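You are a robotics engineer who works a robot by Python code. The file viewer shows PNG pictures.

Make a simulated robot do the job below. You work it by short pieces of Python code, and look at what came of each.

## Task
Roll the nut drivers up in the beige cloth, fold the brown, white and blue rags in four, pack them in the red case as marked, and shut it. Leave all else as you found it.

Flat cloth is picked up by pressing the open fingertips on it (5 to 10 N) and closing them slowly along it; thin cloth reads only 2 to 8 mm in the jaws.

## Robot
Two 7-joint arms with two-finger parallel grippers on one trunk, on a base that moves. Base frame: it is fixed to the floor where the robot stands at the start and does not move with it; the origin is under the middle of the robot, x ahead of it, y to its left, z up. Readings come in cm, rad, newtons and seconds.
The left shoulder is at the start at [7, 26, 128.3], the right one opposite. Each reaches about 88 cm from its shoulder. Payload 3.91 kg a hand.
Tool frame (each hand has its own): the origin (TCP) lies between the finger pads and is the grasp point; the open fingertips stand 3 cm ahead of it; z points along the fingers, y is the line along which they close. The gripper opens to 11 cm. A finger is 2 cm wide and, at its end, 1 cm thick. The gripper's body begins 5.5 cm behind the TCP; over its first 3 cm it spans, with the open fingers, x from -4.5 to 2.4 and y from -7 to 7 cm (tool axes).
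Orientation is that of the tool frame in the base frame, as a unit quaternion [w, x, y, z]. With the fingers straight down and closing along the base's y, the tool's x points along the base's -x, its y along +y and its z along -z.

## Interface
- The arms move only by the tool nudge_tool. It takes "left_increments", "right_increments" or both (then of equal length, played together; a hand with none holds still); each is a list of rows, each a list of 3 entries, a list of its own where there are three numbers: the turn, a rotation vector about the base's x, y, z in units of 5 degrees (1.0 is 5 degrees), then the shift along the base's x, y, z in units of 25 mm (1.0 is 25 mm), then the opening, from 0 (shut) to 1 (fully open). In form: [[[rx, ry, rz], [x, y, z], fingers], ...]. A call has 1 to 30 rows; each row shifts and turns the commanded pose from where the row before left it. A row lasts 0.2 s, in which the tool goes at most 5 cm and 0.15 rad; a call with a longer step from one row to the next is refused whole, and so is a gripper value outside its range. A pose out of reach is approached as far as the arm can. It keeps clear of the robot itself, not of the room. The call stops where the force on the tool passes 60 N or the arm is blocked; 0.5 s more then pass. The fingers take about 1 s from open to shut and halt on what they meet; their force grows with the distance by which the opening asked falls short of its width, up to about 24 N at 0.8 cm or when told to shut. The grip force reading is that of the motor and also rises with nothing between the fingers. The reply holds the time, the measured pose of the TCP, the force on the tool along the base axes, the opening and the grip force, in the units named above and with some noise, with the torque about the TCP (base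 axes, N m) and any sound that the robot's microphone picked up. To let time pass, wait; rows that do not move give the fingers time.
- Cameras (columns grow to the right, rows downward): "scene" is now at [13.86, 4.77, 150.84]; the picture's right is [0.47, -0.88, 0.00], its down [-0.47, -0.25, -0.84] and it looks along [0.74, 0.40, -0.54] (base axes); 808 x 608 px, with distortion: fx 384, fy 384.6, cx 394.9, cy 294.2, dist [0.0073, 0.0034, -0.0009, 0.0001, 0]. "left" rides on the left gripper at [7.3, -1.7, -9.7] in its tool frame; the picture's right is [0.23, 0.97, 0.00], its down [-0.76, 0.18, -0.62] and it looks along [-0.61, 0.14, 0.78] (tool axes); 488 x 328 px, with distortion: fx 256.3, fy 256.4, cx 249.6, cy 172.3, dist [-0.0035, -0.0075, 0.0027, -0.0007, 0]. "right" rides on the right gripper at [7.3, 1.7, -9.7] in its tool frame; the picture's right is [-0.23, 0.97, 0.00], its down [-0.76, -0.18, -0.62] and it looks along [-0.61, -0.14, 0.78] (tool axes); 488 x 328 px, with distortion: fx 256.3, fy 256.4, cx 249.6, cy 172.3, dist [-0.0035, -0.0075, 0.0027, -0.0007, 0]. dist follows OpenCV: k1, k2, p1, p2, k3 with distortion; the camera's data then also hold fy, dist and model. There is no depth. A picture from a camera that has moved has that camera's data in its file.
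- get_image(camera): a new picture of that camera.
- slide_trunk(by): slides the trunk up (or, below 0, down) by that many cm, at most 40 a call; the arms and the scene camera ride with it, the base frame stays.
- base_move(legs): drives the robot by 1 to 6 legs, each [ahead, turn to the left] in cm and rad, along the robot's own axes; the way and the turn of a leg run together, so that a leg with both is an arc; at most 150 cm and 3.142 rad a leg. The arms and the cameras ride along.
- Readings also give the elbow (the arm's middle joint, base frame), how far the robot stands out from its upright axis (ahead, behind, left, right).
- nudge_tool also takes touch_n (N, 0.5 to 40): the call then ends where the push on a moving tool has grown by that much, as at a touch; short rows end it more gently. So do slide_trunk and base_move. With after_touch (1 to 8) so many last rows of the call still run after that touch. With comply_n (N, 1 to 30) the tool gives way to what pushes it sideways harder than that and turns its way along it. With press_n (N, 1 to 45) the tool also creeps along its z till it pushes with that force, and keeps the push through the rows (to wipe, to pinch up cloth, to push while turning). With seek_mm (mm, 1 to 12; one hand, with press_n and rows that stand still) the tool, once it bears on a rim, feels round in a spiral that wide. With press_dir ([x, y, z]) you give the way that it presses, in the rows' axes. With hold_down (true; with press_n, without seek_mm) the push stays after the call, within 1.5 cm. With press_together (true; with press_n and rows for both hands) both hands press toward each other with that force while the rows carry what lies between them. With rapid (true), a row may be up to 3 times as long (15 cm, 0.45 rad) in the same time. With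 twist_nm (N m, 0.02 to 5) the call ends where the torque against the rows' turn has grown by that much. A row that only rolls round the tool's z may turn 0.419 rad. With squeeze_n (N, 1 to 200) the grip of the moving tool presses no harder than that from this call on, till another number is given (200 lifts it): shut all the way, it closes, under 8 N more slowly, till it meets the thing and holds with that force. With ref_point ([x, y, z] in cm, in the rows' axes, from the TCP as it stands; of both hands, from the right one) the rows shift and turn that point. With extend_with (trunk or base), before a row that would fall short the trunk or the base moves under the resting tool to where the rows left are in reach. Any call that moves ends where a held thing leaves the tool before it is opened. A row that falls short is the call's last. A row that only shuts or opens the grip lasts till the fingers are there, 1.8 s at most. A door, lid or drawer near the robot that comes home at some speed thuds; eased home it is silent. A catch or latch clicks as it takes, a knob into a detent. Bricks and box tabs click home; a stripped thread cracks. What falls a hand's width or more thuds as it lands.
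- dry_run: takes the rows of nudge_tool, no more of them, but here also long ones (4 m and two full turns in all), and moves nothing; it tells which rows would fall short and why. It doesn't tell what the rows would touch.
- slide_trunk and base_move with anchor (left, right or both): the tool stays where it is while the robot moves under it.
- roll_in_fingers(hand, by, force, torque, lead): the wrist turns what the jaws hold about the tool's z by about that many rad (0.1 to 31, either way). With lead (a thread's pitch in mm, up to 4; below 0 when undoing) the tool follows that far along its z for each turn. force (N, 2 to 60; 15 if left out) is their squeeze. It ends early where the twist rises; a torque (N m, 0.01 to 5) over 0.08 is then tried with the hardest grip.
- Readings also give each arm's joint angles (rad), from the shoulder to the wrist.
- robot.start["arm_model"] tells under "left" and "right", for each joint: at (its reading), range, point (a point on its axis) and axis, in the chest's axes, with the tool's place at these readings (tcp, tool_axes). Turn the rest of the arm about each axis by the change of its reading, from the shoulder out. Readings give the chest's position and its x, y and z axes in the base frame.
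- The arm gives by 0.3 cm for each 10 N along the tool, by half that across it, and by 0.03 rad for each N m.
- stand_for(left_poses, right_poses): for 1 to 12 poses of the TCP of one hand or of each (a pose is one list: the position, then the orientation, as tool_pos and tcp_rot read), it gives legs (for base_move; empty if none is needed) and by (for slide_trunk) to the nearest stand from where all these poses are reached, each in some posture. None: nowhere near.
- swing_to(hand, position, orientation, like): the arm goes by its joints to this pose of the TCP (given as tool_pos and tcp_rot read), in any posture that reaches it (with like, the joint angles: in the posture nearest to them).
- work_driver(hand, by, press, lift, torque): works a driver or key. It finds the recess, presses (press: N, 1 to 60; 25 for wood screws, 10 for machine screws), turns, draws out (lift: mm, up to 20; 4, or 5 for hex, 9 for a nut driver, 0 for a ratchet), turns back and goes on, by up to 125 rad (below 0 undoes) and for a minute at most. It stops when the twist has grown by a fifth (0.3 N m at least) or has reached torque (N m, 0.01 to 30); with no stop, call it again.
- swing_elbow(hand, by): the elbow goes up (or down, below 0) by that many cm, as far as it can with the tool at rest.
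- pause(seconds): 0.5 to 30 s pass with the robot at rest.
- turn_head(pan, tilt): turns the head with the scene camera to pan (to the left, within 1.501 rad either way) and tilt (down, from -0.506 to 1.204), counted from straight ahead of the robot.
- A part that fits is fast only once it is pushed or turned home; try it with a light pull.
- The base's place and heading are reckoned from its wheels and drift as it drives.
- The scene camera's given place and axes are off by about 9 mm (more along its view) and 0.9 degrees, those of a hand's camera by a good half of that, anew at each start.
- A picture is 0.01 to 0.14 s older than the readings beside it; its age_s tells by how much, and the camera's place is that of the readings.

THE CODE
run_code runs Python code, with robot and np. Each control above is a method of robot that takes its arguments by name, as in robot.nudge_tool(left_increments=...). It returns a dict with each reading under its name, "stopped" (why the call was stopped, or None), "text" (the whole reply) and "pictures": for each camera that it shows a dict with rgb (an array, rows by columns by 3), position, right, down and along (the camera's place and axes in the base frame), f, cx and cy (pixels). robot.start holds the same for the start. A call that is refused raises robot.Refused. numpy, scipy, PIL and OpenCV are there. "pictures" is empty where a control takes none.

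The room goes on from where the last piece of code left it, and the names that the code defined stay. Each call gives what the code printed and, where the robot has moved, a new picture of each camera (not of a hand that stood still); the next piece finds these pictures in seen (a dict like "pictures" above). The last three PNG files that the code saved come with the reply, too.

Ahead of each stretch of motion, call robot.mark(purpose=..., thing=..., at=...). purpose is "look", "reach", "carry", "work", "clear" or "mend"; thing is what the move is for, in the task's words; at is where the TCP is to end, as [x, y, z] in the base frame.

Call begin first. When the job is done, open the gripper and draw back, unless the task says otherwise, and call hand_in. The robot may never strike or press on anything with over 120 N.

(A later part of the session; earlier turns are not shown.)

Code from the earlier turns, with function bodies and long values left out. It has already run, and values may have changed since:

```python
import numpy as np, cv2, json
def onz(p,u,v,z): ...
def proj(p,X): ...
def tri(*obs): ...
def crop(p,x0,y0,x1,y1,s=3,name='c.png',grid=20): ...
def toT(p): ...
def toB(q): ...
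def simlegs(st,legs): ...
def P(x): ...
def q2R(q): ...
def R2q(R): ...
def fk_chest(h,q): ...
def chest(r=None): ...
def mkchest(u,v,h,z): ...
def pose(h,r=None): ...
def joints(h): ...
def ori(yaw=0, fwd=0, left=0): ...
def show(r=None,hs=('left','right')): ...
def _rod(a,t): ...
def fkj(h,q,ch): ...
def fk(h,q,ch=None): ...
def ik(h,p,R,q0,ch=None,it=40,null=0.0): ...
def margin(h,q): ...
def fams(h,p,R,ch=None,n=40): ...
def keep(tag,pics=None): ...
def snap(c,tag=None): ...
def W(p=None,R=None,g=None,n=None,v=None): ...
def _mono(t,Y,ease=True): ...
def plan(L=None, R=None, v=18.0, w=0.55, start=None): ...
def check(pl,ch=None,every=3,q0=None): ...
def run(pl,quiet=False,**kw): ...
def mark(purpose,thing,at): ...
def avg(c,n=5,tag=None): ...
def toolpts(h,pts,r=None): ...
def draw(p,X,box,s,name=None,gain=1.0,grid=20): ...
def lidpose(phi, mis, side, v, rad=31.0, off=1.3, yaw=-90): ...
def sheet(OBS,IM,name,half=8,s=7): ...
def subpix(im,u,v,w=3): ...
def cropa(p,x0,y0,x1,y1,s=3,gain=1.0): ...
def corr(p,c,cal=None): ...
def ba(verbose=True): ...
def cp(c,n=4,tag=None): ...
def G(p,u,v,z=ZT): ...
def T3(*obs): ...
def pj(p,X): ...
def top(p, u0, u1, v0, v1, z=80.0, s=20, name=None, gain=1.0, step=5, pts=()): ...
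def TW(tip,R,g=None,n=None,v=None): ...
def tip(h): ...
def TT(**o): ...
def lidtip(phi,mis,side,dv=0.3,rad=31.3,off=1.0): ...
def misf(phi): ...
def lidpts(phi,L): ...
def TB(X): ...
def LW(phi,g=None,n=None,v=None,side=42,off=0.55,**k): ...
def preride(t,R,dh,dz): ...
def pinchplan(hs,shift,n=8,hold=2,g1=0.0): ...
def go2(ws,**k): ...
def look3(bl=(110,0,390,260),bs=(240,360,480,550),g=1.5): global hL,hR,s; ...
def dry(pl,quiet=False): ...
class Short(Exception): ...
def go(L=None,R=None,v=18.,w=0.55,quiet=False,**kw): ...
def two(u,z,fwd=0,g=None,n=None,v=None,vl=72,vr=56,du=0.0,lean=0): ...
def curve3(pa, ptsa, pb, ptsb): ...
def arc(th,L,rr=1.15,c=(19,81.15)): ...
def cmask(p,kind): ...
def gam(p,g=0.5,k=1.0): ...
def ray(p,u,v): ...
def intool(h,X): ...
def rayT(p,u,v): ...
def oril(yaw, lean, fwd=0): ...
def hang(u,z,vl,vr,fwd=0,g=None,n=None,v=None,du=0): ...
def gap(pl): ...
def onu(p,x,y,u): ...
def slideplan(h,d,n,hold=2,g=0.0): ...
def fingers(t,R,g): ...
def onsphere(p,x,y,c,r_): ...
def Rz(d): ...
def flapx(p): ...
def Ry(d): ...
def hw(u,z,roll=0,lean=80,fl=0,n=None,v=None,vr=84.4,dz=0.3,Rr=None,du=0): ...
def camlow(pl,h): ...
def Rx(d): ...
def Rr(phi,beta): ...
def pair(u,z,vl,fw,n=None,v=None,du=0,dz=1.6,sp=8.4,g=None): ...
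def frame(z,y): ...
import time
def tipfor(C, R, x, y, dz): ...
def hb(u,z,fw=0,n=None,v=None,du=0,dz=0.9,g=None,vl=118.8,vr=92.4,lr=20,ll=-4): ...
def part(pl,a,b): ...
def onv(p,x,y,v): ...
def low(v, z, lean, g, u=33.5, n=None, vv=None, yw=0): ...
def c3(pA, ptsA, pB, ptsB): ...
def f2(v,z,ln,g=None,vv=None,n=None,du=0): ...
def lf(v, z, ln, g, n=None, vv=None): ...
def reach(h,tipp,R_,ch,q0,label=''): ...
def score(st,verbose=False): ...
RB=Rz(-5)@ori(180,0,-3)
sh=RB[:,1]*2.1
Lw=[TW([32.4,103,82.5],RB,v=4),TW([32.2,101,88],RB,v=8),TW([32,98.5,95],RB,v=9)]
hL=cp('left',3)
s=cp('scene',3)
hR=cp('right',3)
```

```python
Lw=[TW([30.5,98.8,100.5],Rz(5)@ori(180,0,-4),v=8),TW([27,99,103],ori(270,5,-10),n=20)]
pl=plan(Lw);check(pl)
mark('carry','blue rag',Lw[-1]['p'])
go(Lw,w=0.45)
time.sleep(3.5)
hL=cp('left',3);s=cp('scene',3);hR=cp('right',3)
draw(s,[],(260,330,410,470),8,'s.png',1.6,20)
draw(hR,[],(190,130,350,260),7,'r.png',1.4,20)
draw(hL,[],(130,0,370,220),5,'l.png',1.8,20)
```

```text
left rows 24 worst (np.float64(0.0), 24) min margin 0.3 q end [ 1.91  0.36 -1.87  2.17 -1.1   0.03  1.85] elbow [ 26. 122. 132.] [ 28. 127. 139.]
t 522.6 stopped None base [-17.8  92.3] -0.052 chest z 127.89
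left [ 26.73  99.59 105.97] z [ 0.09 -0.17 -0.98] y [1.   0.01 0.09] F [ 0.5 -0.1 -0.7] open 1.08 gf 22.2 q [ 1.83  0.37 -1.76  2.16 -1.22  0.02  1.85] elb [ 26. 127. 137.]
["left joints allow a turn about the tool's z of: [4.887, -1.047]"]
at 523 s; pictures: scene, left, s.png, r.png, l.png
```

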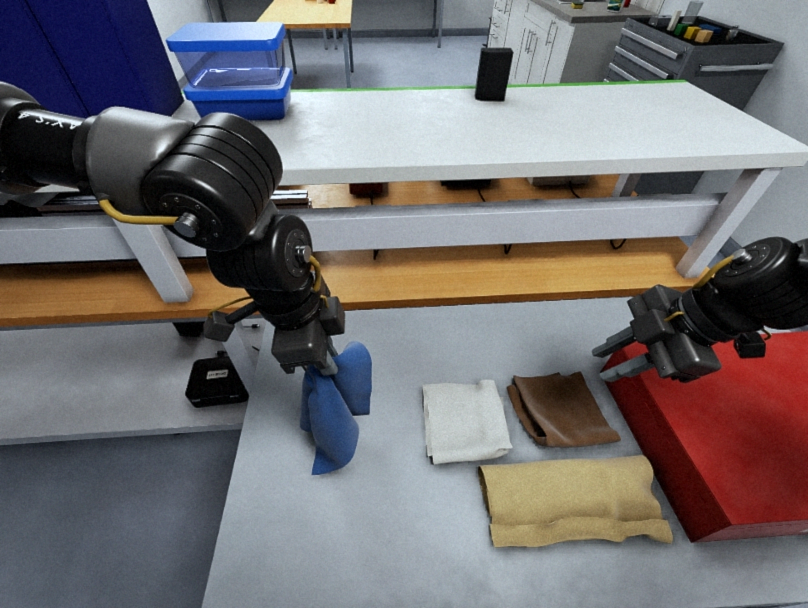

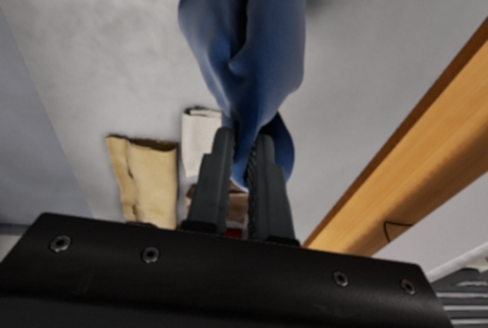

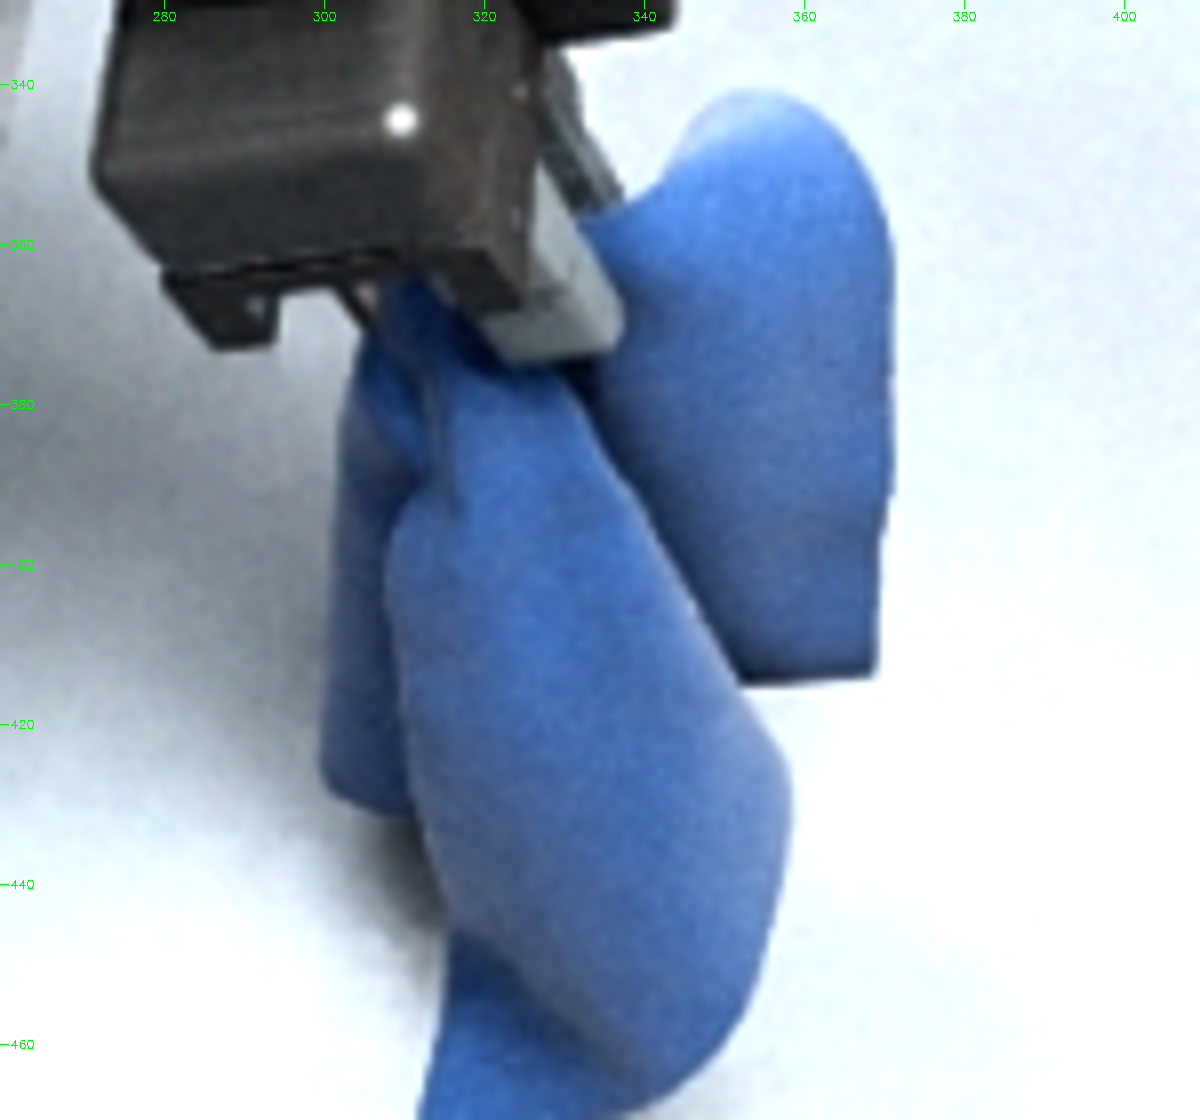

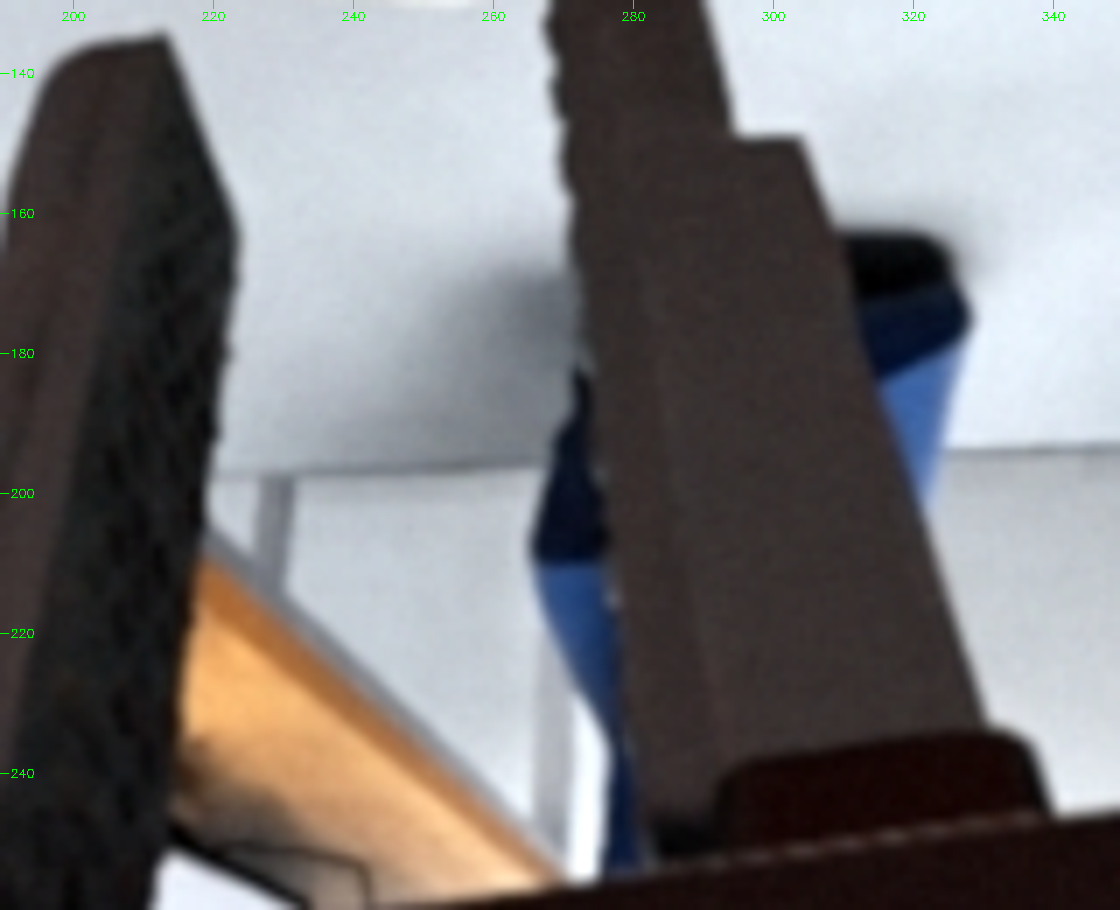

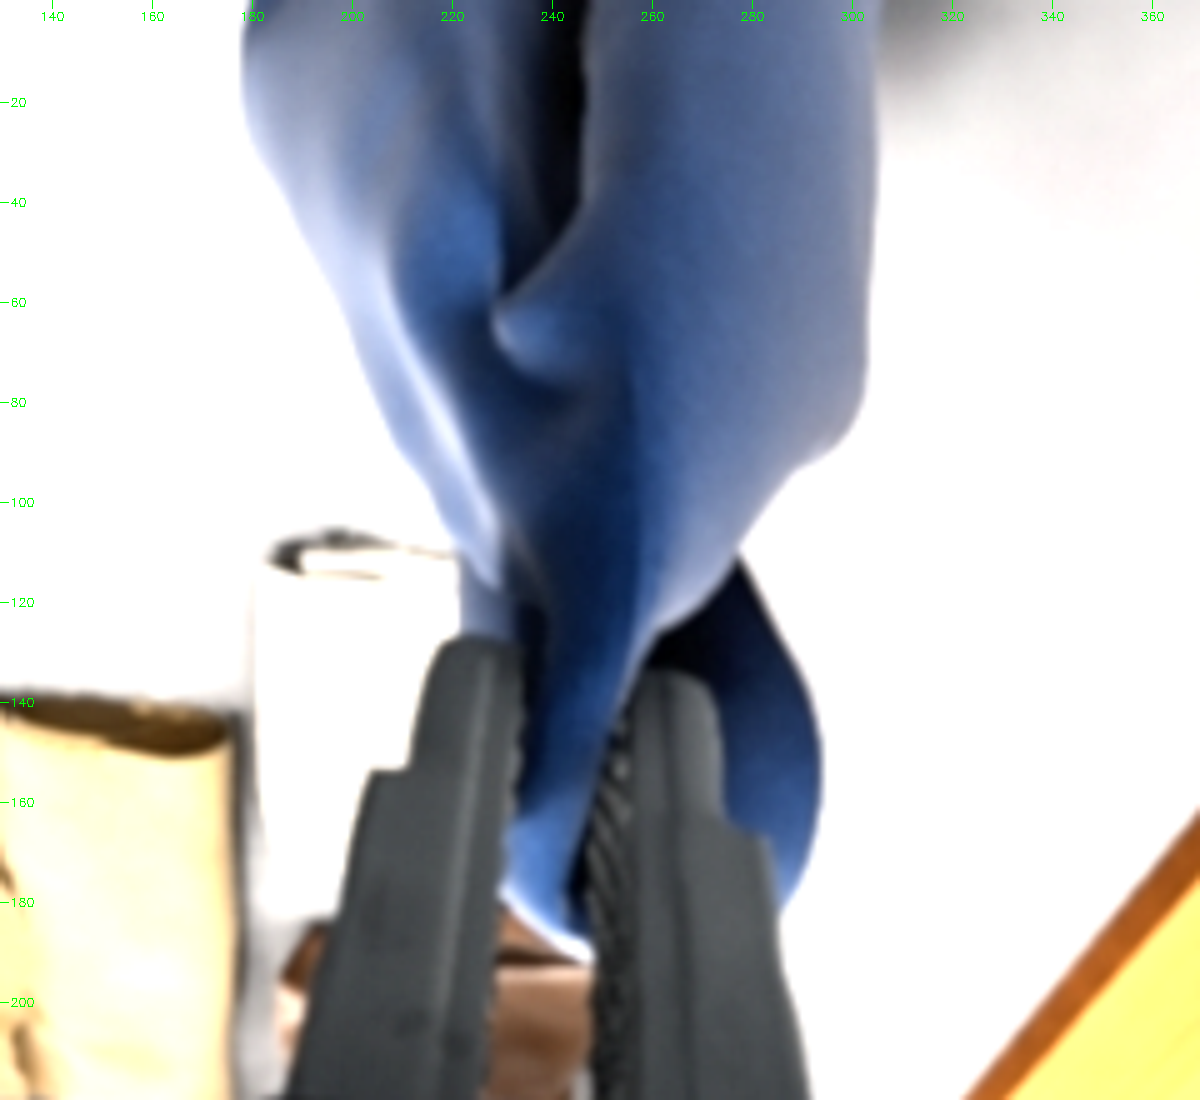

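```python
Lw=[TW([29,102,109],ori(270,3,-14),v=8),TW([30,103,113],ori(270,0,-18),v=8)]
Rw=[TW([29.5,70,101],ori(-270,5,52),g=3.4),TW([32,82,101],ori(-270,0,82),g=4)]
pl=plan(Lw,Rw);check(pl);camlow(pl,'right')
mark('mend','blue rag',Rw[-1]['p'])
go(Lw,Rw)
time.sleep(3.5)
hL=cp('left',3);s=cp('scene',3);hR=cp('right',3)
draw(s,[],(240,260,420,470),6,'s.png',1.6,20)
draw(hR,[],(110,0,370,240),5,'r.png',1.8,20)
```

```text
left rows 10 worst (np.float64(0.0), 10) min margin 0.29 q end [ 2.05  0.59 -1.79  2.05 -1.09  0.38  1.62] elbow [ 21. 127. 137.] [ 26. 135. 143.]
right rows 10 worst (np.float64(0.0), 10) min margin 0.39 q end [ 1.05  0.81 -1.47  1.7  -0.28  0.65  0.95] elbow [  5.  32. 114.] [ 11.  39. 132.]
cam [30.3 68.3 94.5] end [30.3 68.3 94.5] wrist [ 32.   49.3 105.6]
t 525.9 stopped None base [-17.8  92.3] -0.052 chest z 127.98
left [ 29.95 103.87 115.83] z [ 0.   -0.31 -0.95] y [ 1. -0.  0.] F [ 0.3 -0.1 -0.4] open 1.08 gf 22.3 q [ 1.96  0.6  -1.65  2.04 -1.22  0.35  1.6 ] elb [ 22. 135. 140.]
right [ 31.92  79.02 101.42] z [-0.    0.99 -0.14] y [-1. -0.  0.] F [3.7 2.1 2. ] open 3.96 gf 0.1 q [ 1.27  0.8  -1.88  1.7   0.09  0.66  1.1 ] elb [ 14.  40. 119.]
["left joints allow a turn about the tool's z of: [4.538, -1.396]", "right joints allow a turn about the tool's z of: [2.094, -4.363]"]
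at 527 s; pictures: scene, right, left, s.png, r.png
```

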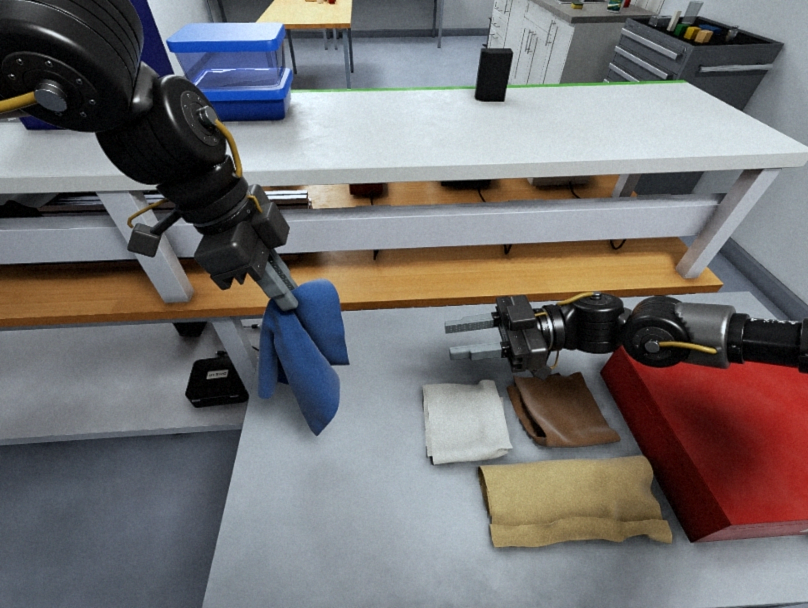

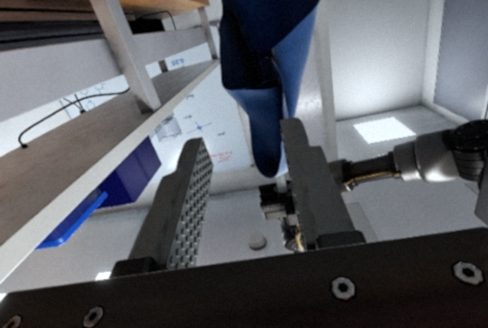

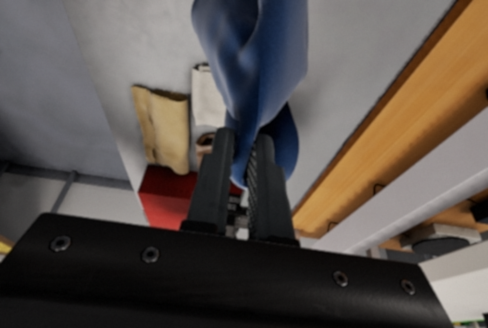

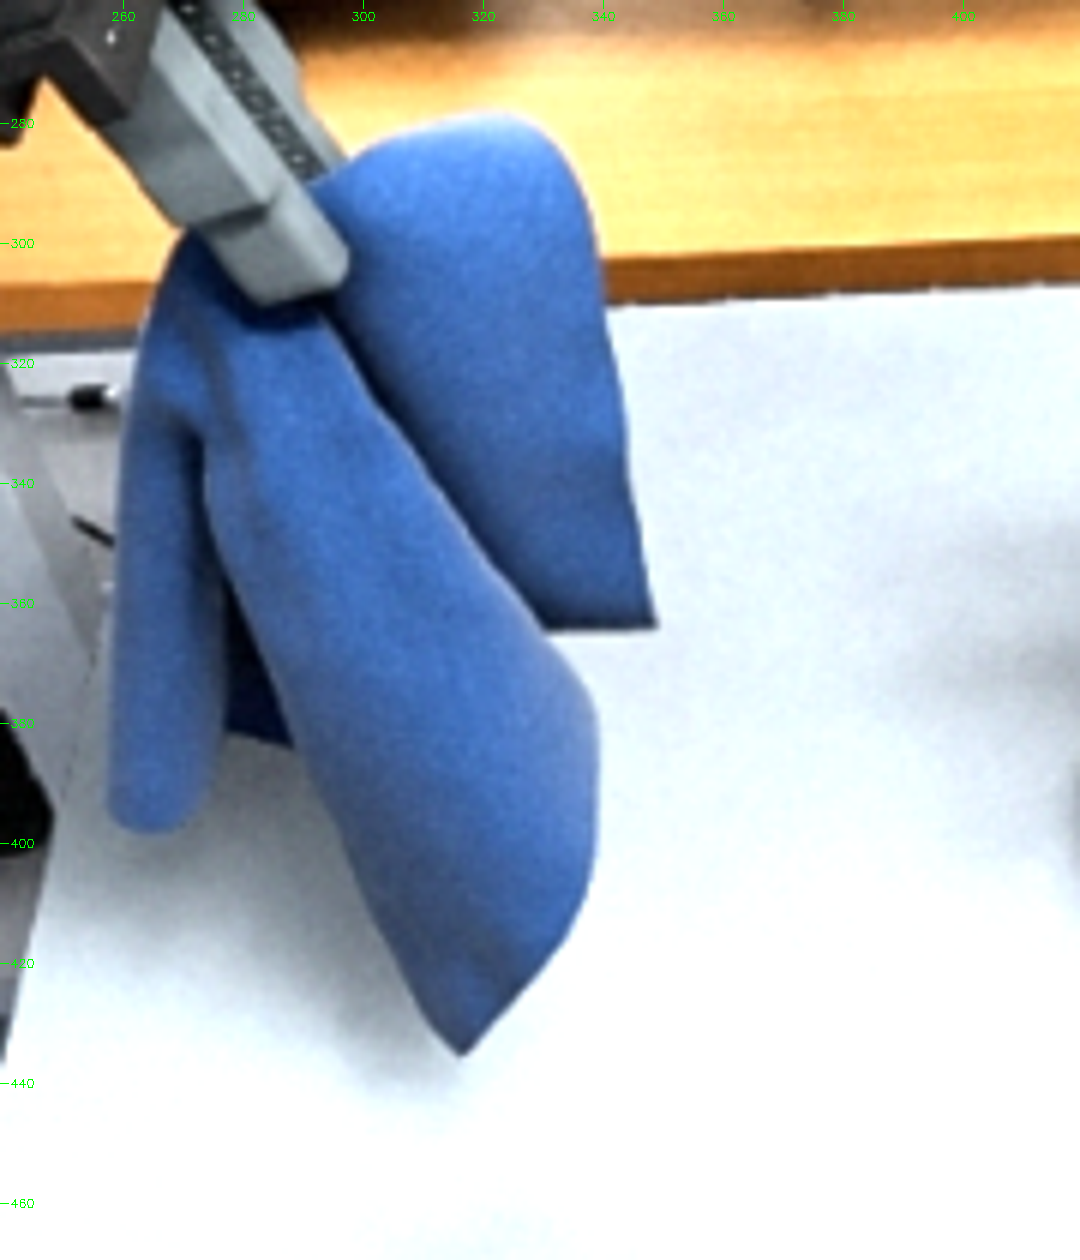

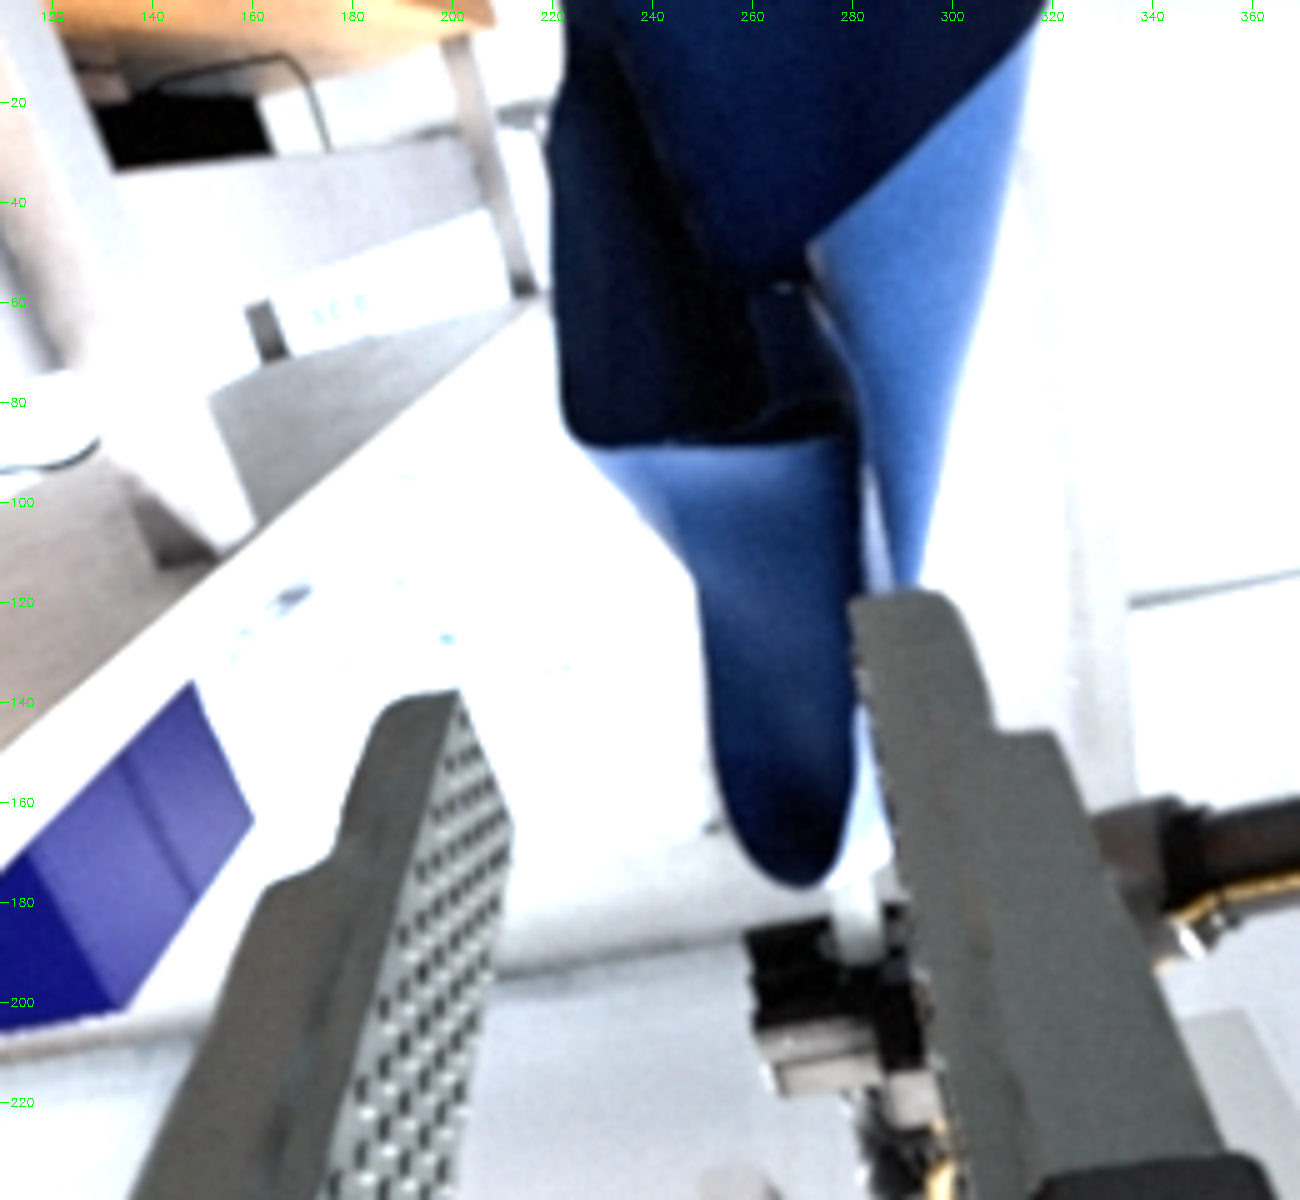

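```python
tl=tip('left')
for px in [(349,364),(331,364),(344,335),(339,300),(325,279),(316,435),(339,382)]:
    print(px)
    for u in (26,28,30,32,34,36):
        X=onu(s,*px,u);print('  ',X,np.round(pj(hR,X),0),round(np.linalg.norm(X-tl),1))
draw(hR,[],(200,0,330,190),7,'r.png',5,10)
```

```text
(349, 364)
   [ 26.    96.37 104.36] [[313. 104.]] 11.5
   [ 28.    96.69 101.44] [[290.  79.]] 13.3
   [30.   97.01 98.53] [[264.  53.]] 15.6
   [32.   97.33 95.61] [[237.  26.]] 18.4
   [34.   97.65 92.7 ] [[208.  -4.]] 21.3
   [36.   97.97 89.78] [[177. -36.]] 24.5
(331, 364)
   [ 26.    98.75 104.49] [[309.  99.]] 10.3
   [ 28.    99.24 101.59] [[287.  76.]] 12.1
   [30.   99.72 98.7 ] [[264.  52.]] 14.6
   [ 32.  100.2  95.8] [[240.  27.]] 17.5
   [ 34.   100.68  92.9 ] [[214.   1.]] 20.6
   [ 36.   101.16  90.  ] [[187. -27.]] 23.8
(344, 335)
   [ 26.    96.47 110.55] [[319. 155.]] 8.0
   [ 28.    96.79 108.05] [[299. 138.]] 8.1
   [ 30.    97.12 105.56] [[277. 120.]] 9.4
   [ 32.    97.44 103.07] [[255. 102.]] 11.5
   [ 34.    97.77 100.57] [[231.  82.]] 14.0
   [36.   98.09 98.08] [[207.  62.]] 16.8
(339, 300)
   [ 26.    96.46 116.79] [[324. 198.]] 8.5
   [ 28.    96.78 114.71] [[306. 186.]] 6.7
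   [ 30.    97.1  112.63] [[287. 174.]] 5.9
   [ 32.    97.43 110.55] [[268. 161.]] 6.4
   [ 34.    97.75 108.47] [[248. 148.]] 8.0
   [ 36.    98.07 106.39] [[228. 135.]] 10.2
(325, 279)
   [ 26.    97.62 120.07] [[324. 212.]] 9.7
   [ 28.    98.01 118.2 ] [[307. 202.]] 7.5
   [ 30.    98.41 116.34] [[291. 192.]] 5.7
   [ 32.    98.8  114.48] [[273. 182.]] 4.9
   [ 34.    99.2  112.62] [[256. 171.]] 5.5
   [ 36.    99.59 110.75] [[238. 161.]] 7.3
(316, 435)
   [ 26.   103.81  83.56] [[ 272. -135.]] 29.7
   [ 28.   104.63  79.25] [[ 240. -184.]] 33.8
   [ 30.   105.45  74.94] [[ 207. -230.]] 38.1
   [ 32.   106.27  70.62] [[ 175. -261.]] 42.5
   [ 34.   107.09  66.31] [[ 153. -256.]] 47.0
   [ 36.   107.91  62.  ] [[ 156. -170.]] 51.6
(339, 382)
   [ 26.    98.18 100.06] [[305.  59.]] 14.3
   [28.   98.62 96.85] [[280.  29.]] 16.8
   [30.   99.06 93.63] [[253.  -3.]] 19.7
   [32.   99.49 90.42] [[225. -37.]] 22.9
   [34.   99.93 87.2 ] [[194. -73.]] 26.3
   [ 36.   100.37  83.99] [[ 161. -110.]] 29.7
at 527 s; pictures: r.png
```

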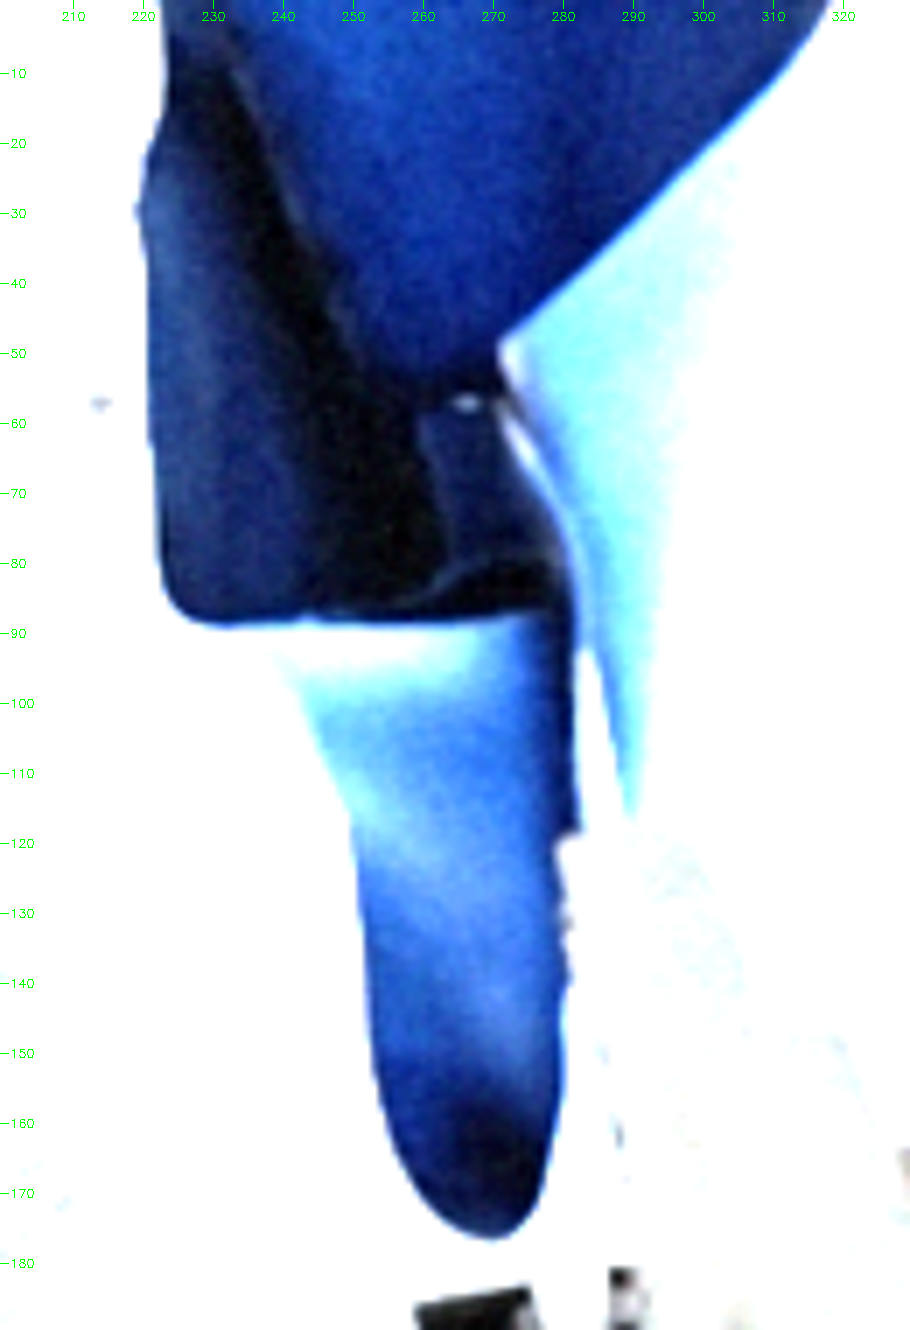

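```python
RR=ori(-270,0,85)
Rw=[TW([29.9,93,100.0],RR,g=3.6,v=10)]
mark('mend','blue rag',TW([29.9,99,100.0],RR)['p'])
go(None,Rw)
time.sleep(3)
hR0=hR;s=cp('scene',3);hR=cp('right',3)
draw(s,[],(290,310,420,410),10,'s.png',1.6,10)
draw(hR,[],(140,0,340,220),6,'r.png',4,20)
```

```text
t 528.2 stopped None base [-17.8  92.3] -0.052 chest z 127.91
right [ 29.98  90.02 100.27] z [ 0.    1.   -0.09] y [-1.  0.  0.] F [3.5 1.8 2. ] open 3.67 gf 0.0 q [ 1.18  0.59 -1.85  1.73  0.15  0.44  1.09] elb [ 17.  46. 115.]
["right joints allow a turn about the tool's z of: [2.094, -4.363]"]
at 528 s; pictures: scene, right, s.png, r.png
```

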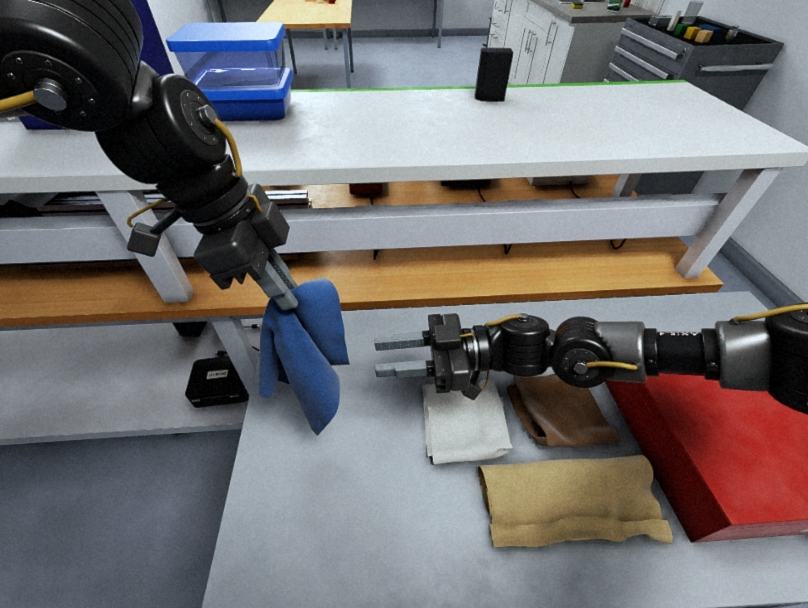

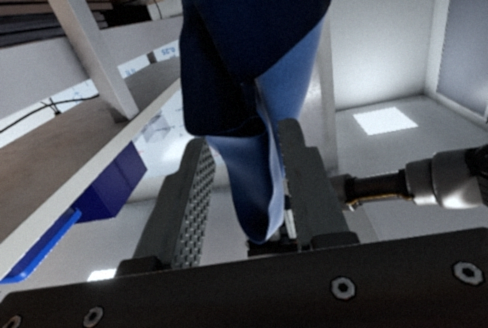

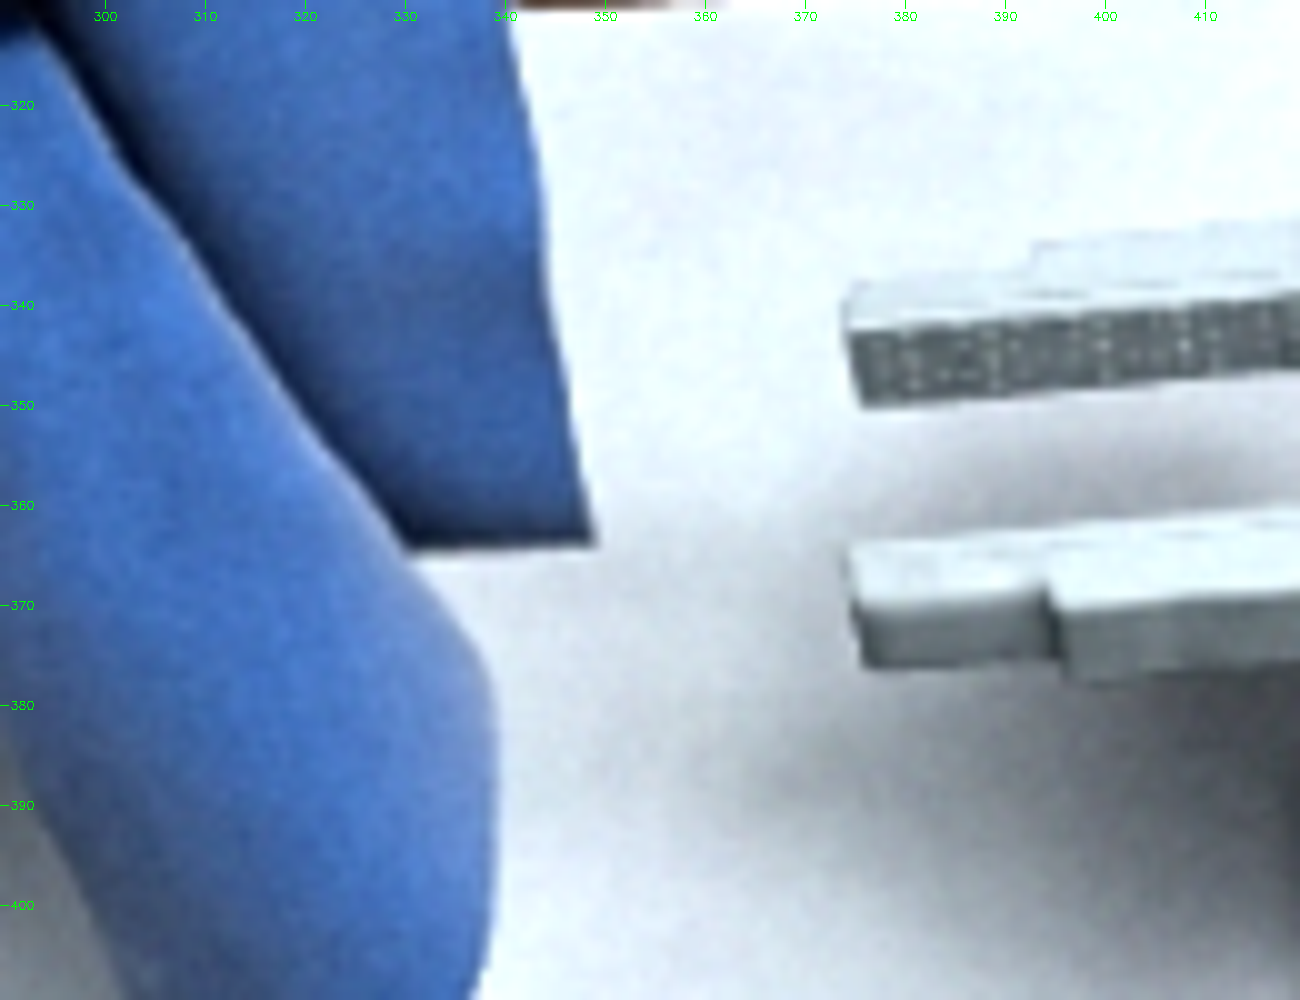

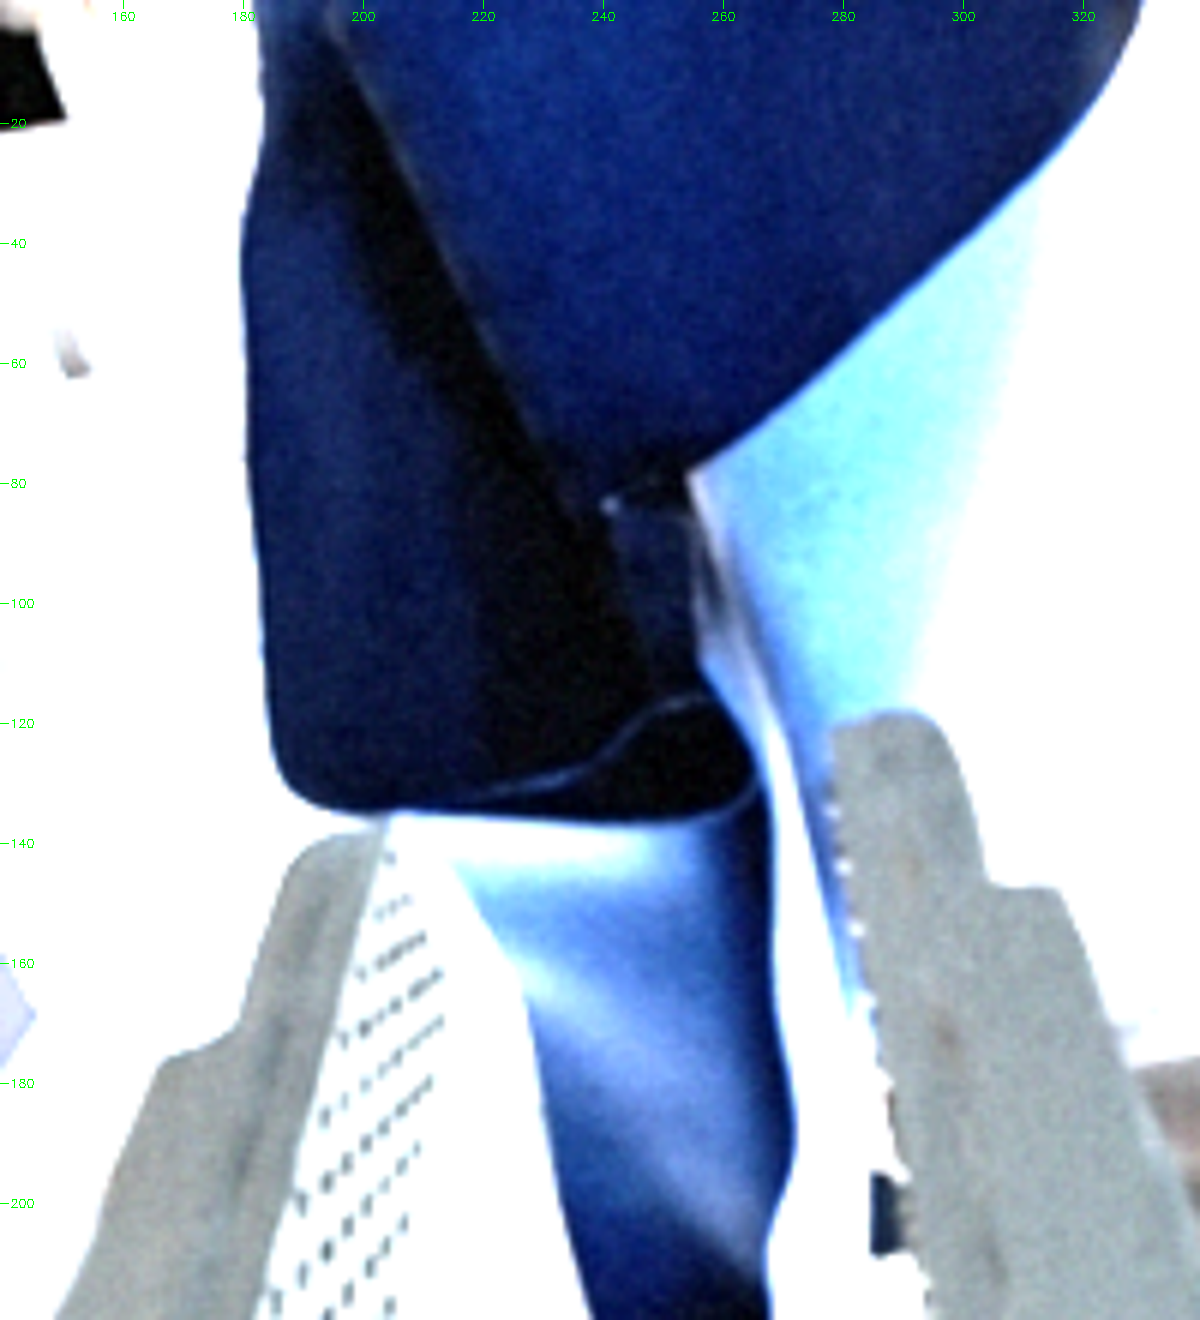

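```python
for px in [(349,364),(331,364)]:
    print(px)
    for u in (29,29.3,29.6,29.9,30.2):
        X=onu(s,*px,u);print('  ',X,np.round(pj(hR,X),0),np.round(intool('right',X),1))
print('far flap',T3((hR0,278,87),(hR,264,131)),T3((hR0,225,87),(hR,188,131)),T3((hR0,271,49),(hR,254,78)))
```

```text
(349, 364)
   [29.   96.85 99.93] [[261. 111.]] [-0.2  1.   6.8]
   [29.3  96.9  99.49] [[255. 106.]] [0.2 0.7 6.9]
   [29.6  96.94 99.05] [[248. 100.]] [0.6 0.4 7. ]
   [29.9  96.99 98.62] [[242.  94.]] [1.  0.1 7.1]
   [30.2  97.04 98.18] [[236.  88.]] [ 1.5 -0.2  7.2]
(331, 364)
   [ 29.    99.5  100.13] [[261. 101.]] [-0.7  1.   9.4]
   [29.3  99.57 99.69] [[255.  96.]] [-0.2  0.7  9.6]
   [29.6  99.64 99.26] [[250.  91.]] [0.2 0.4 9.7]
   [29.9  99.71 98.82] [[245.  86.]] [0.6 0.1 9.8]
   [30.2  99.78 98.39] [[239.  81.]] [ 1.  -0.2  9.9]
far flap (array([ 29.21,  99.55, 102.54]), [0.02, 0.02]) (array([ 35.07,  99.47, 101.18]), [0.02, 0.02]) (array([ 29.18, 100.5 ,  98.62]), [0.02, 0.02])
at 528 s; pictures: none, as the robot has not moved
```

```python
Rw=[TW([29.25,96.0,100.6],RR,g=3.0,v=7),TW([29.2,98.9,100.45],RR,g=2.6,v=6),TW([29.15,98.9,100.45],RR,g=0,n=5),W(n=3)]
go(None,Rw)
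s=cp('scene',3);hR=cp('right',3)
draw(s,[],(290,310,420,410),10,'s.png',1.6,10)
draw(hR,[],(140,0,340,220),6,'r.png',4,20)
```

```text
t 537.3 stopped None base [-17.8  92.3] -0.052 chest z 127.91
right [ 29.18  95.89 100.77] z [-0.01  1.   -0.09] y [-1.   -0.01  0.  ] F [3.7 1.6 1.9] open 0.2 gf 23.9 q [ 1.17  0.48 -1.82  1.73  0.12  0.33  1.09] elb [ 19.  50. 114.]
["right joints allow a turn about the tool's z of: [2.094, -4.363]"]
at 537 s; pictures: scene, right, s.png, r.png
```

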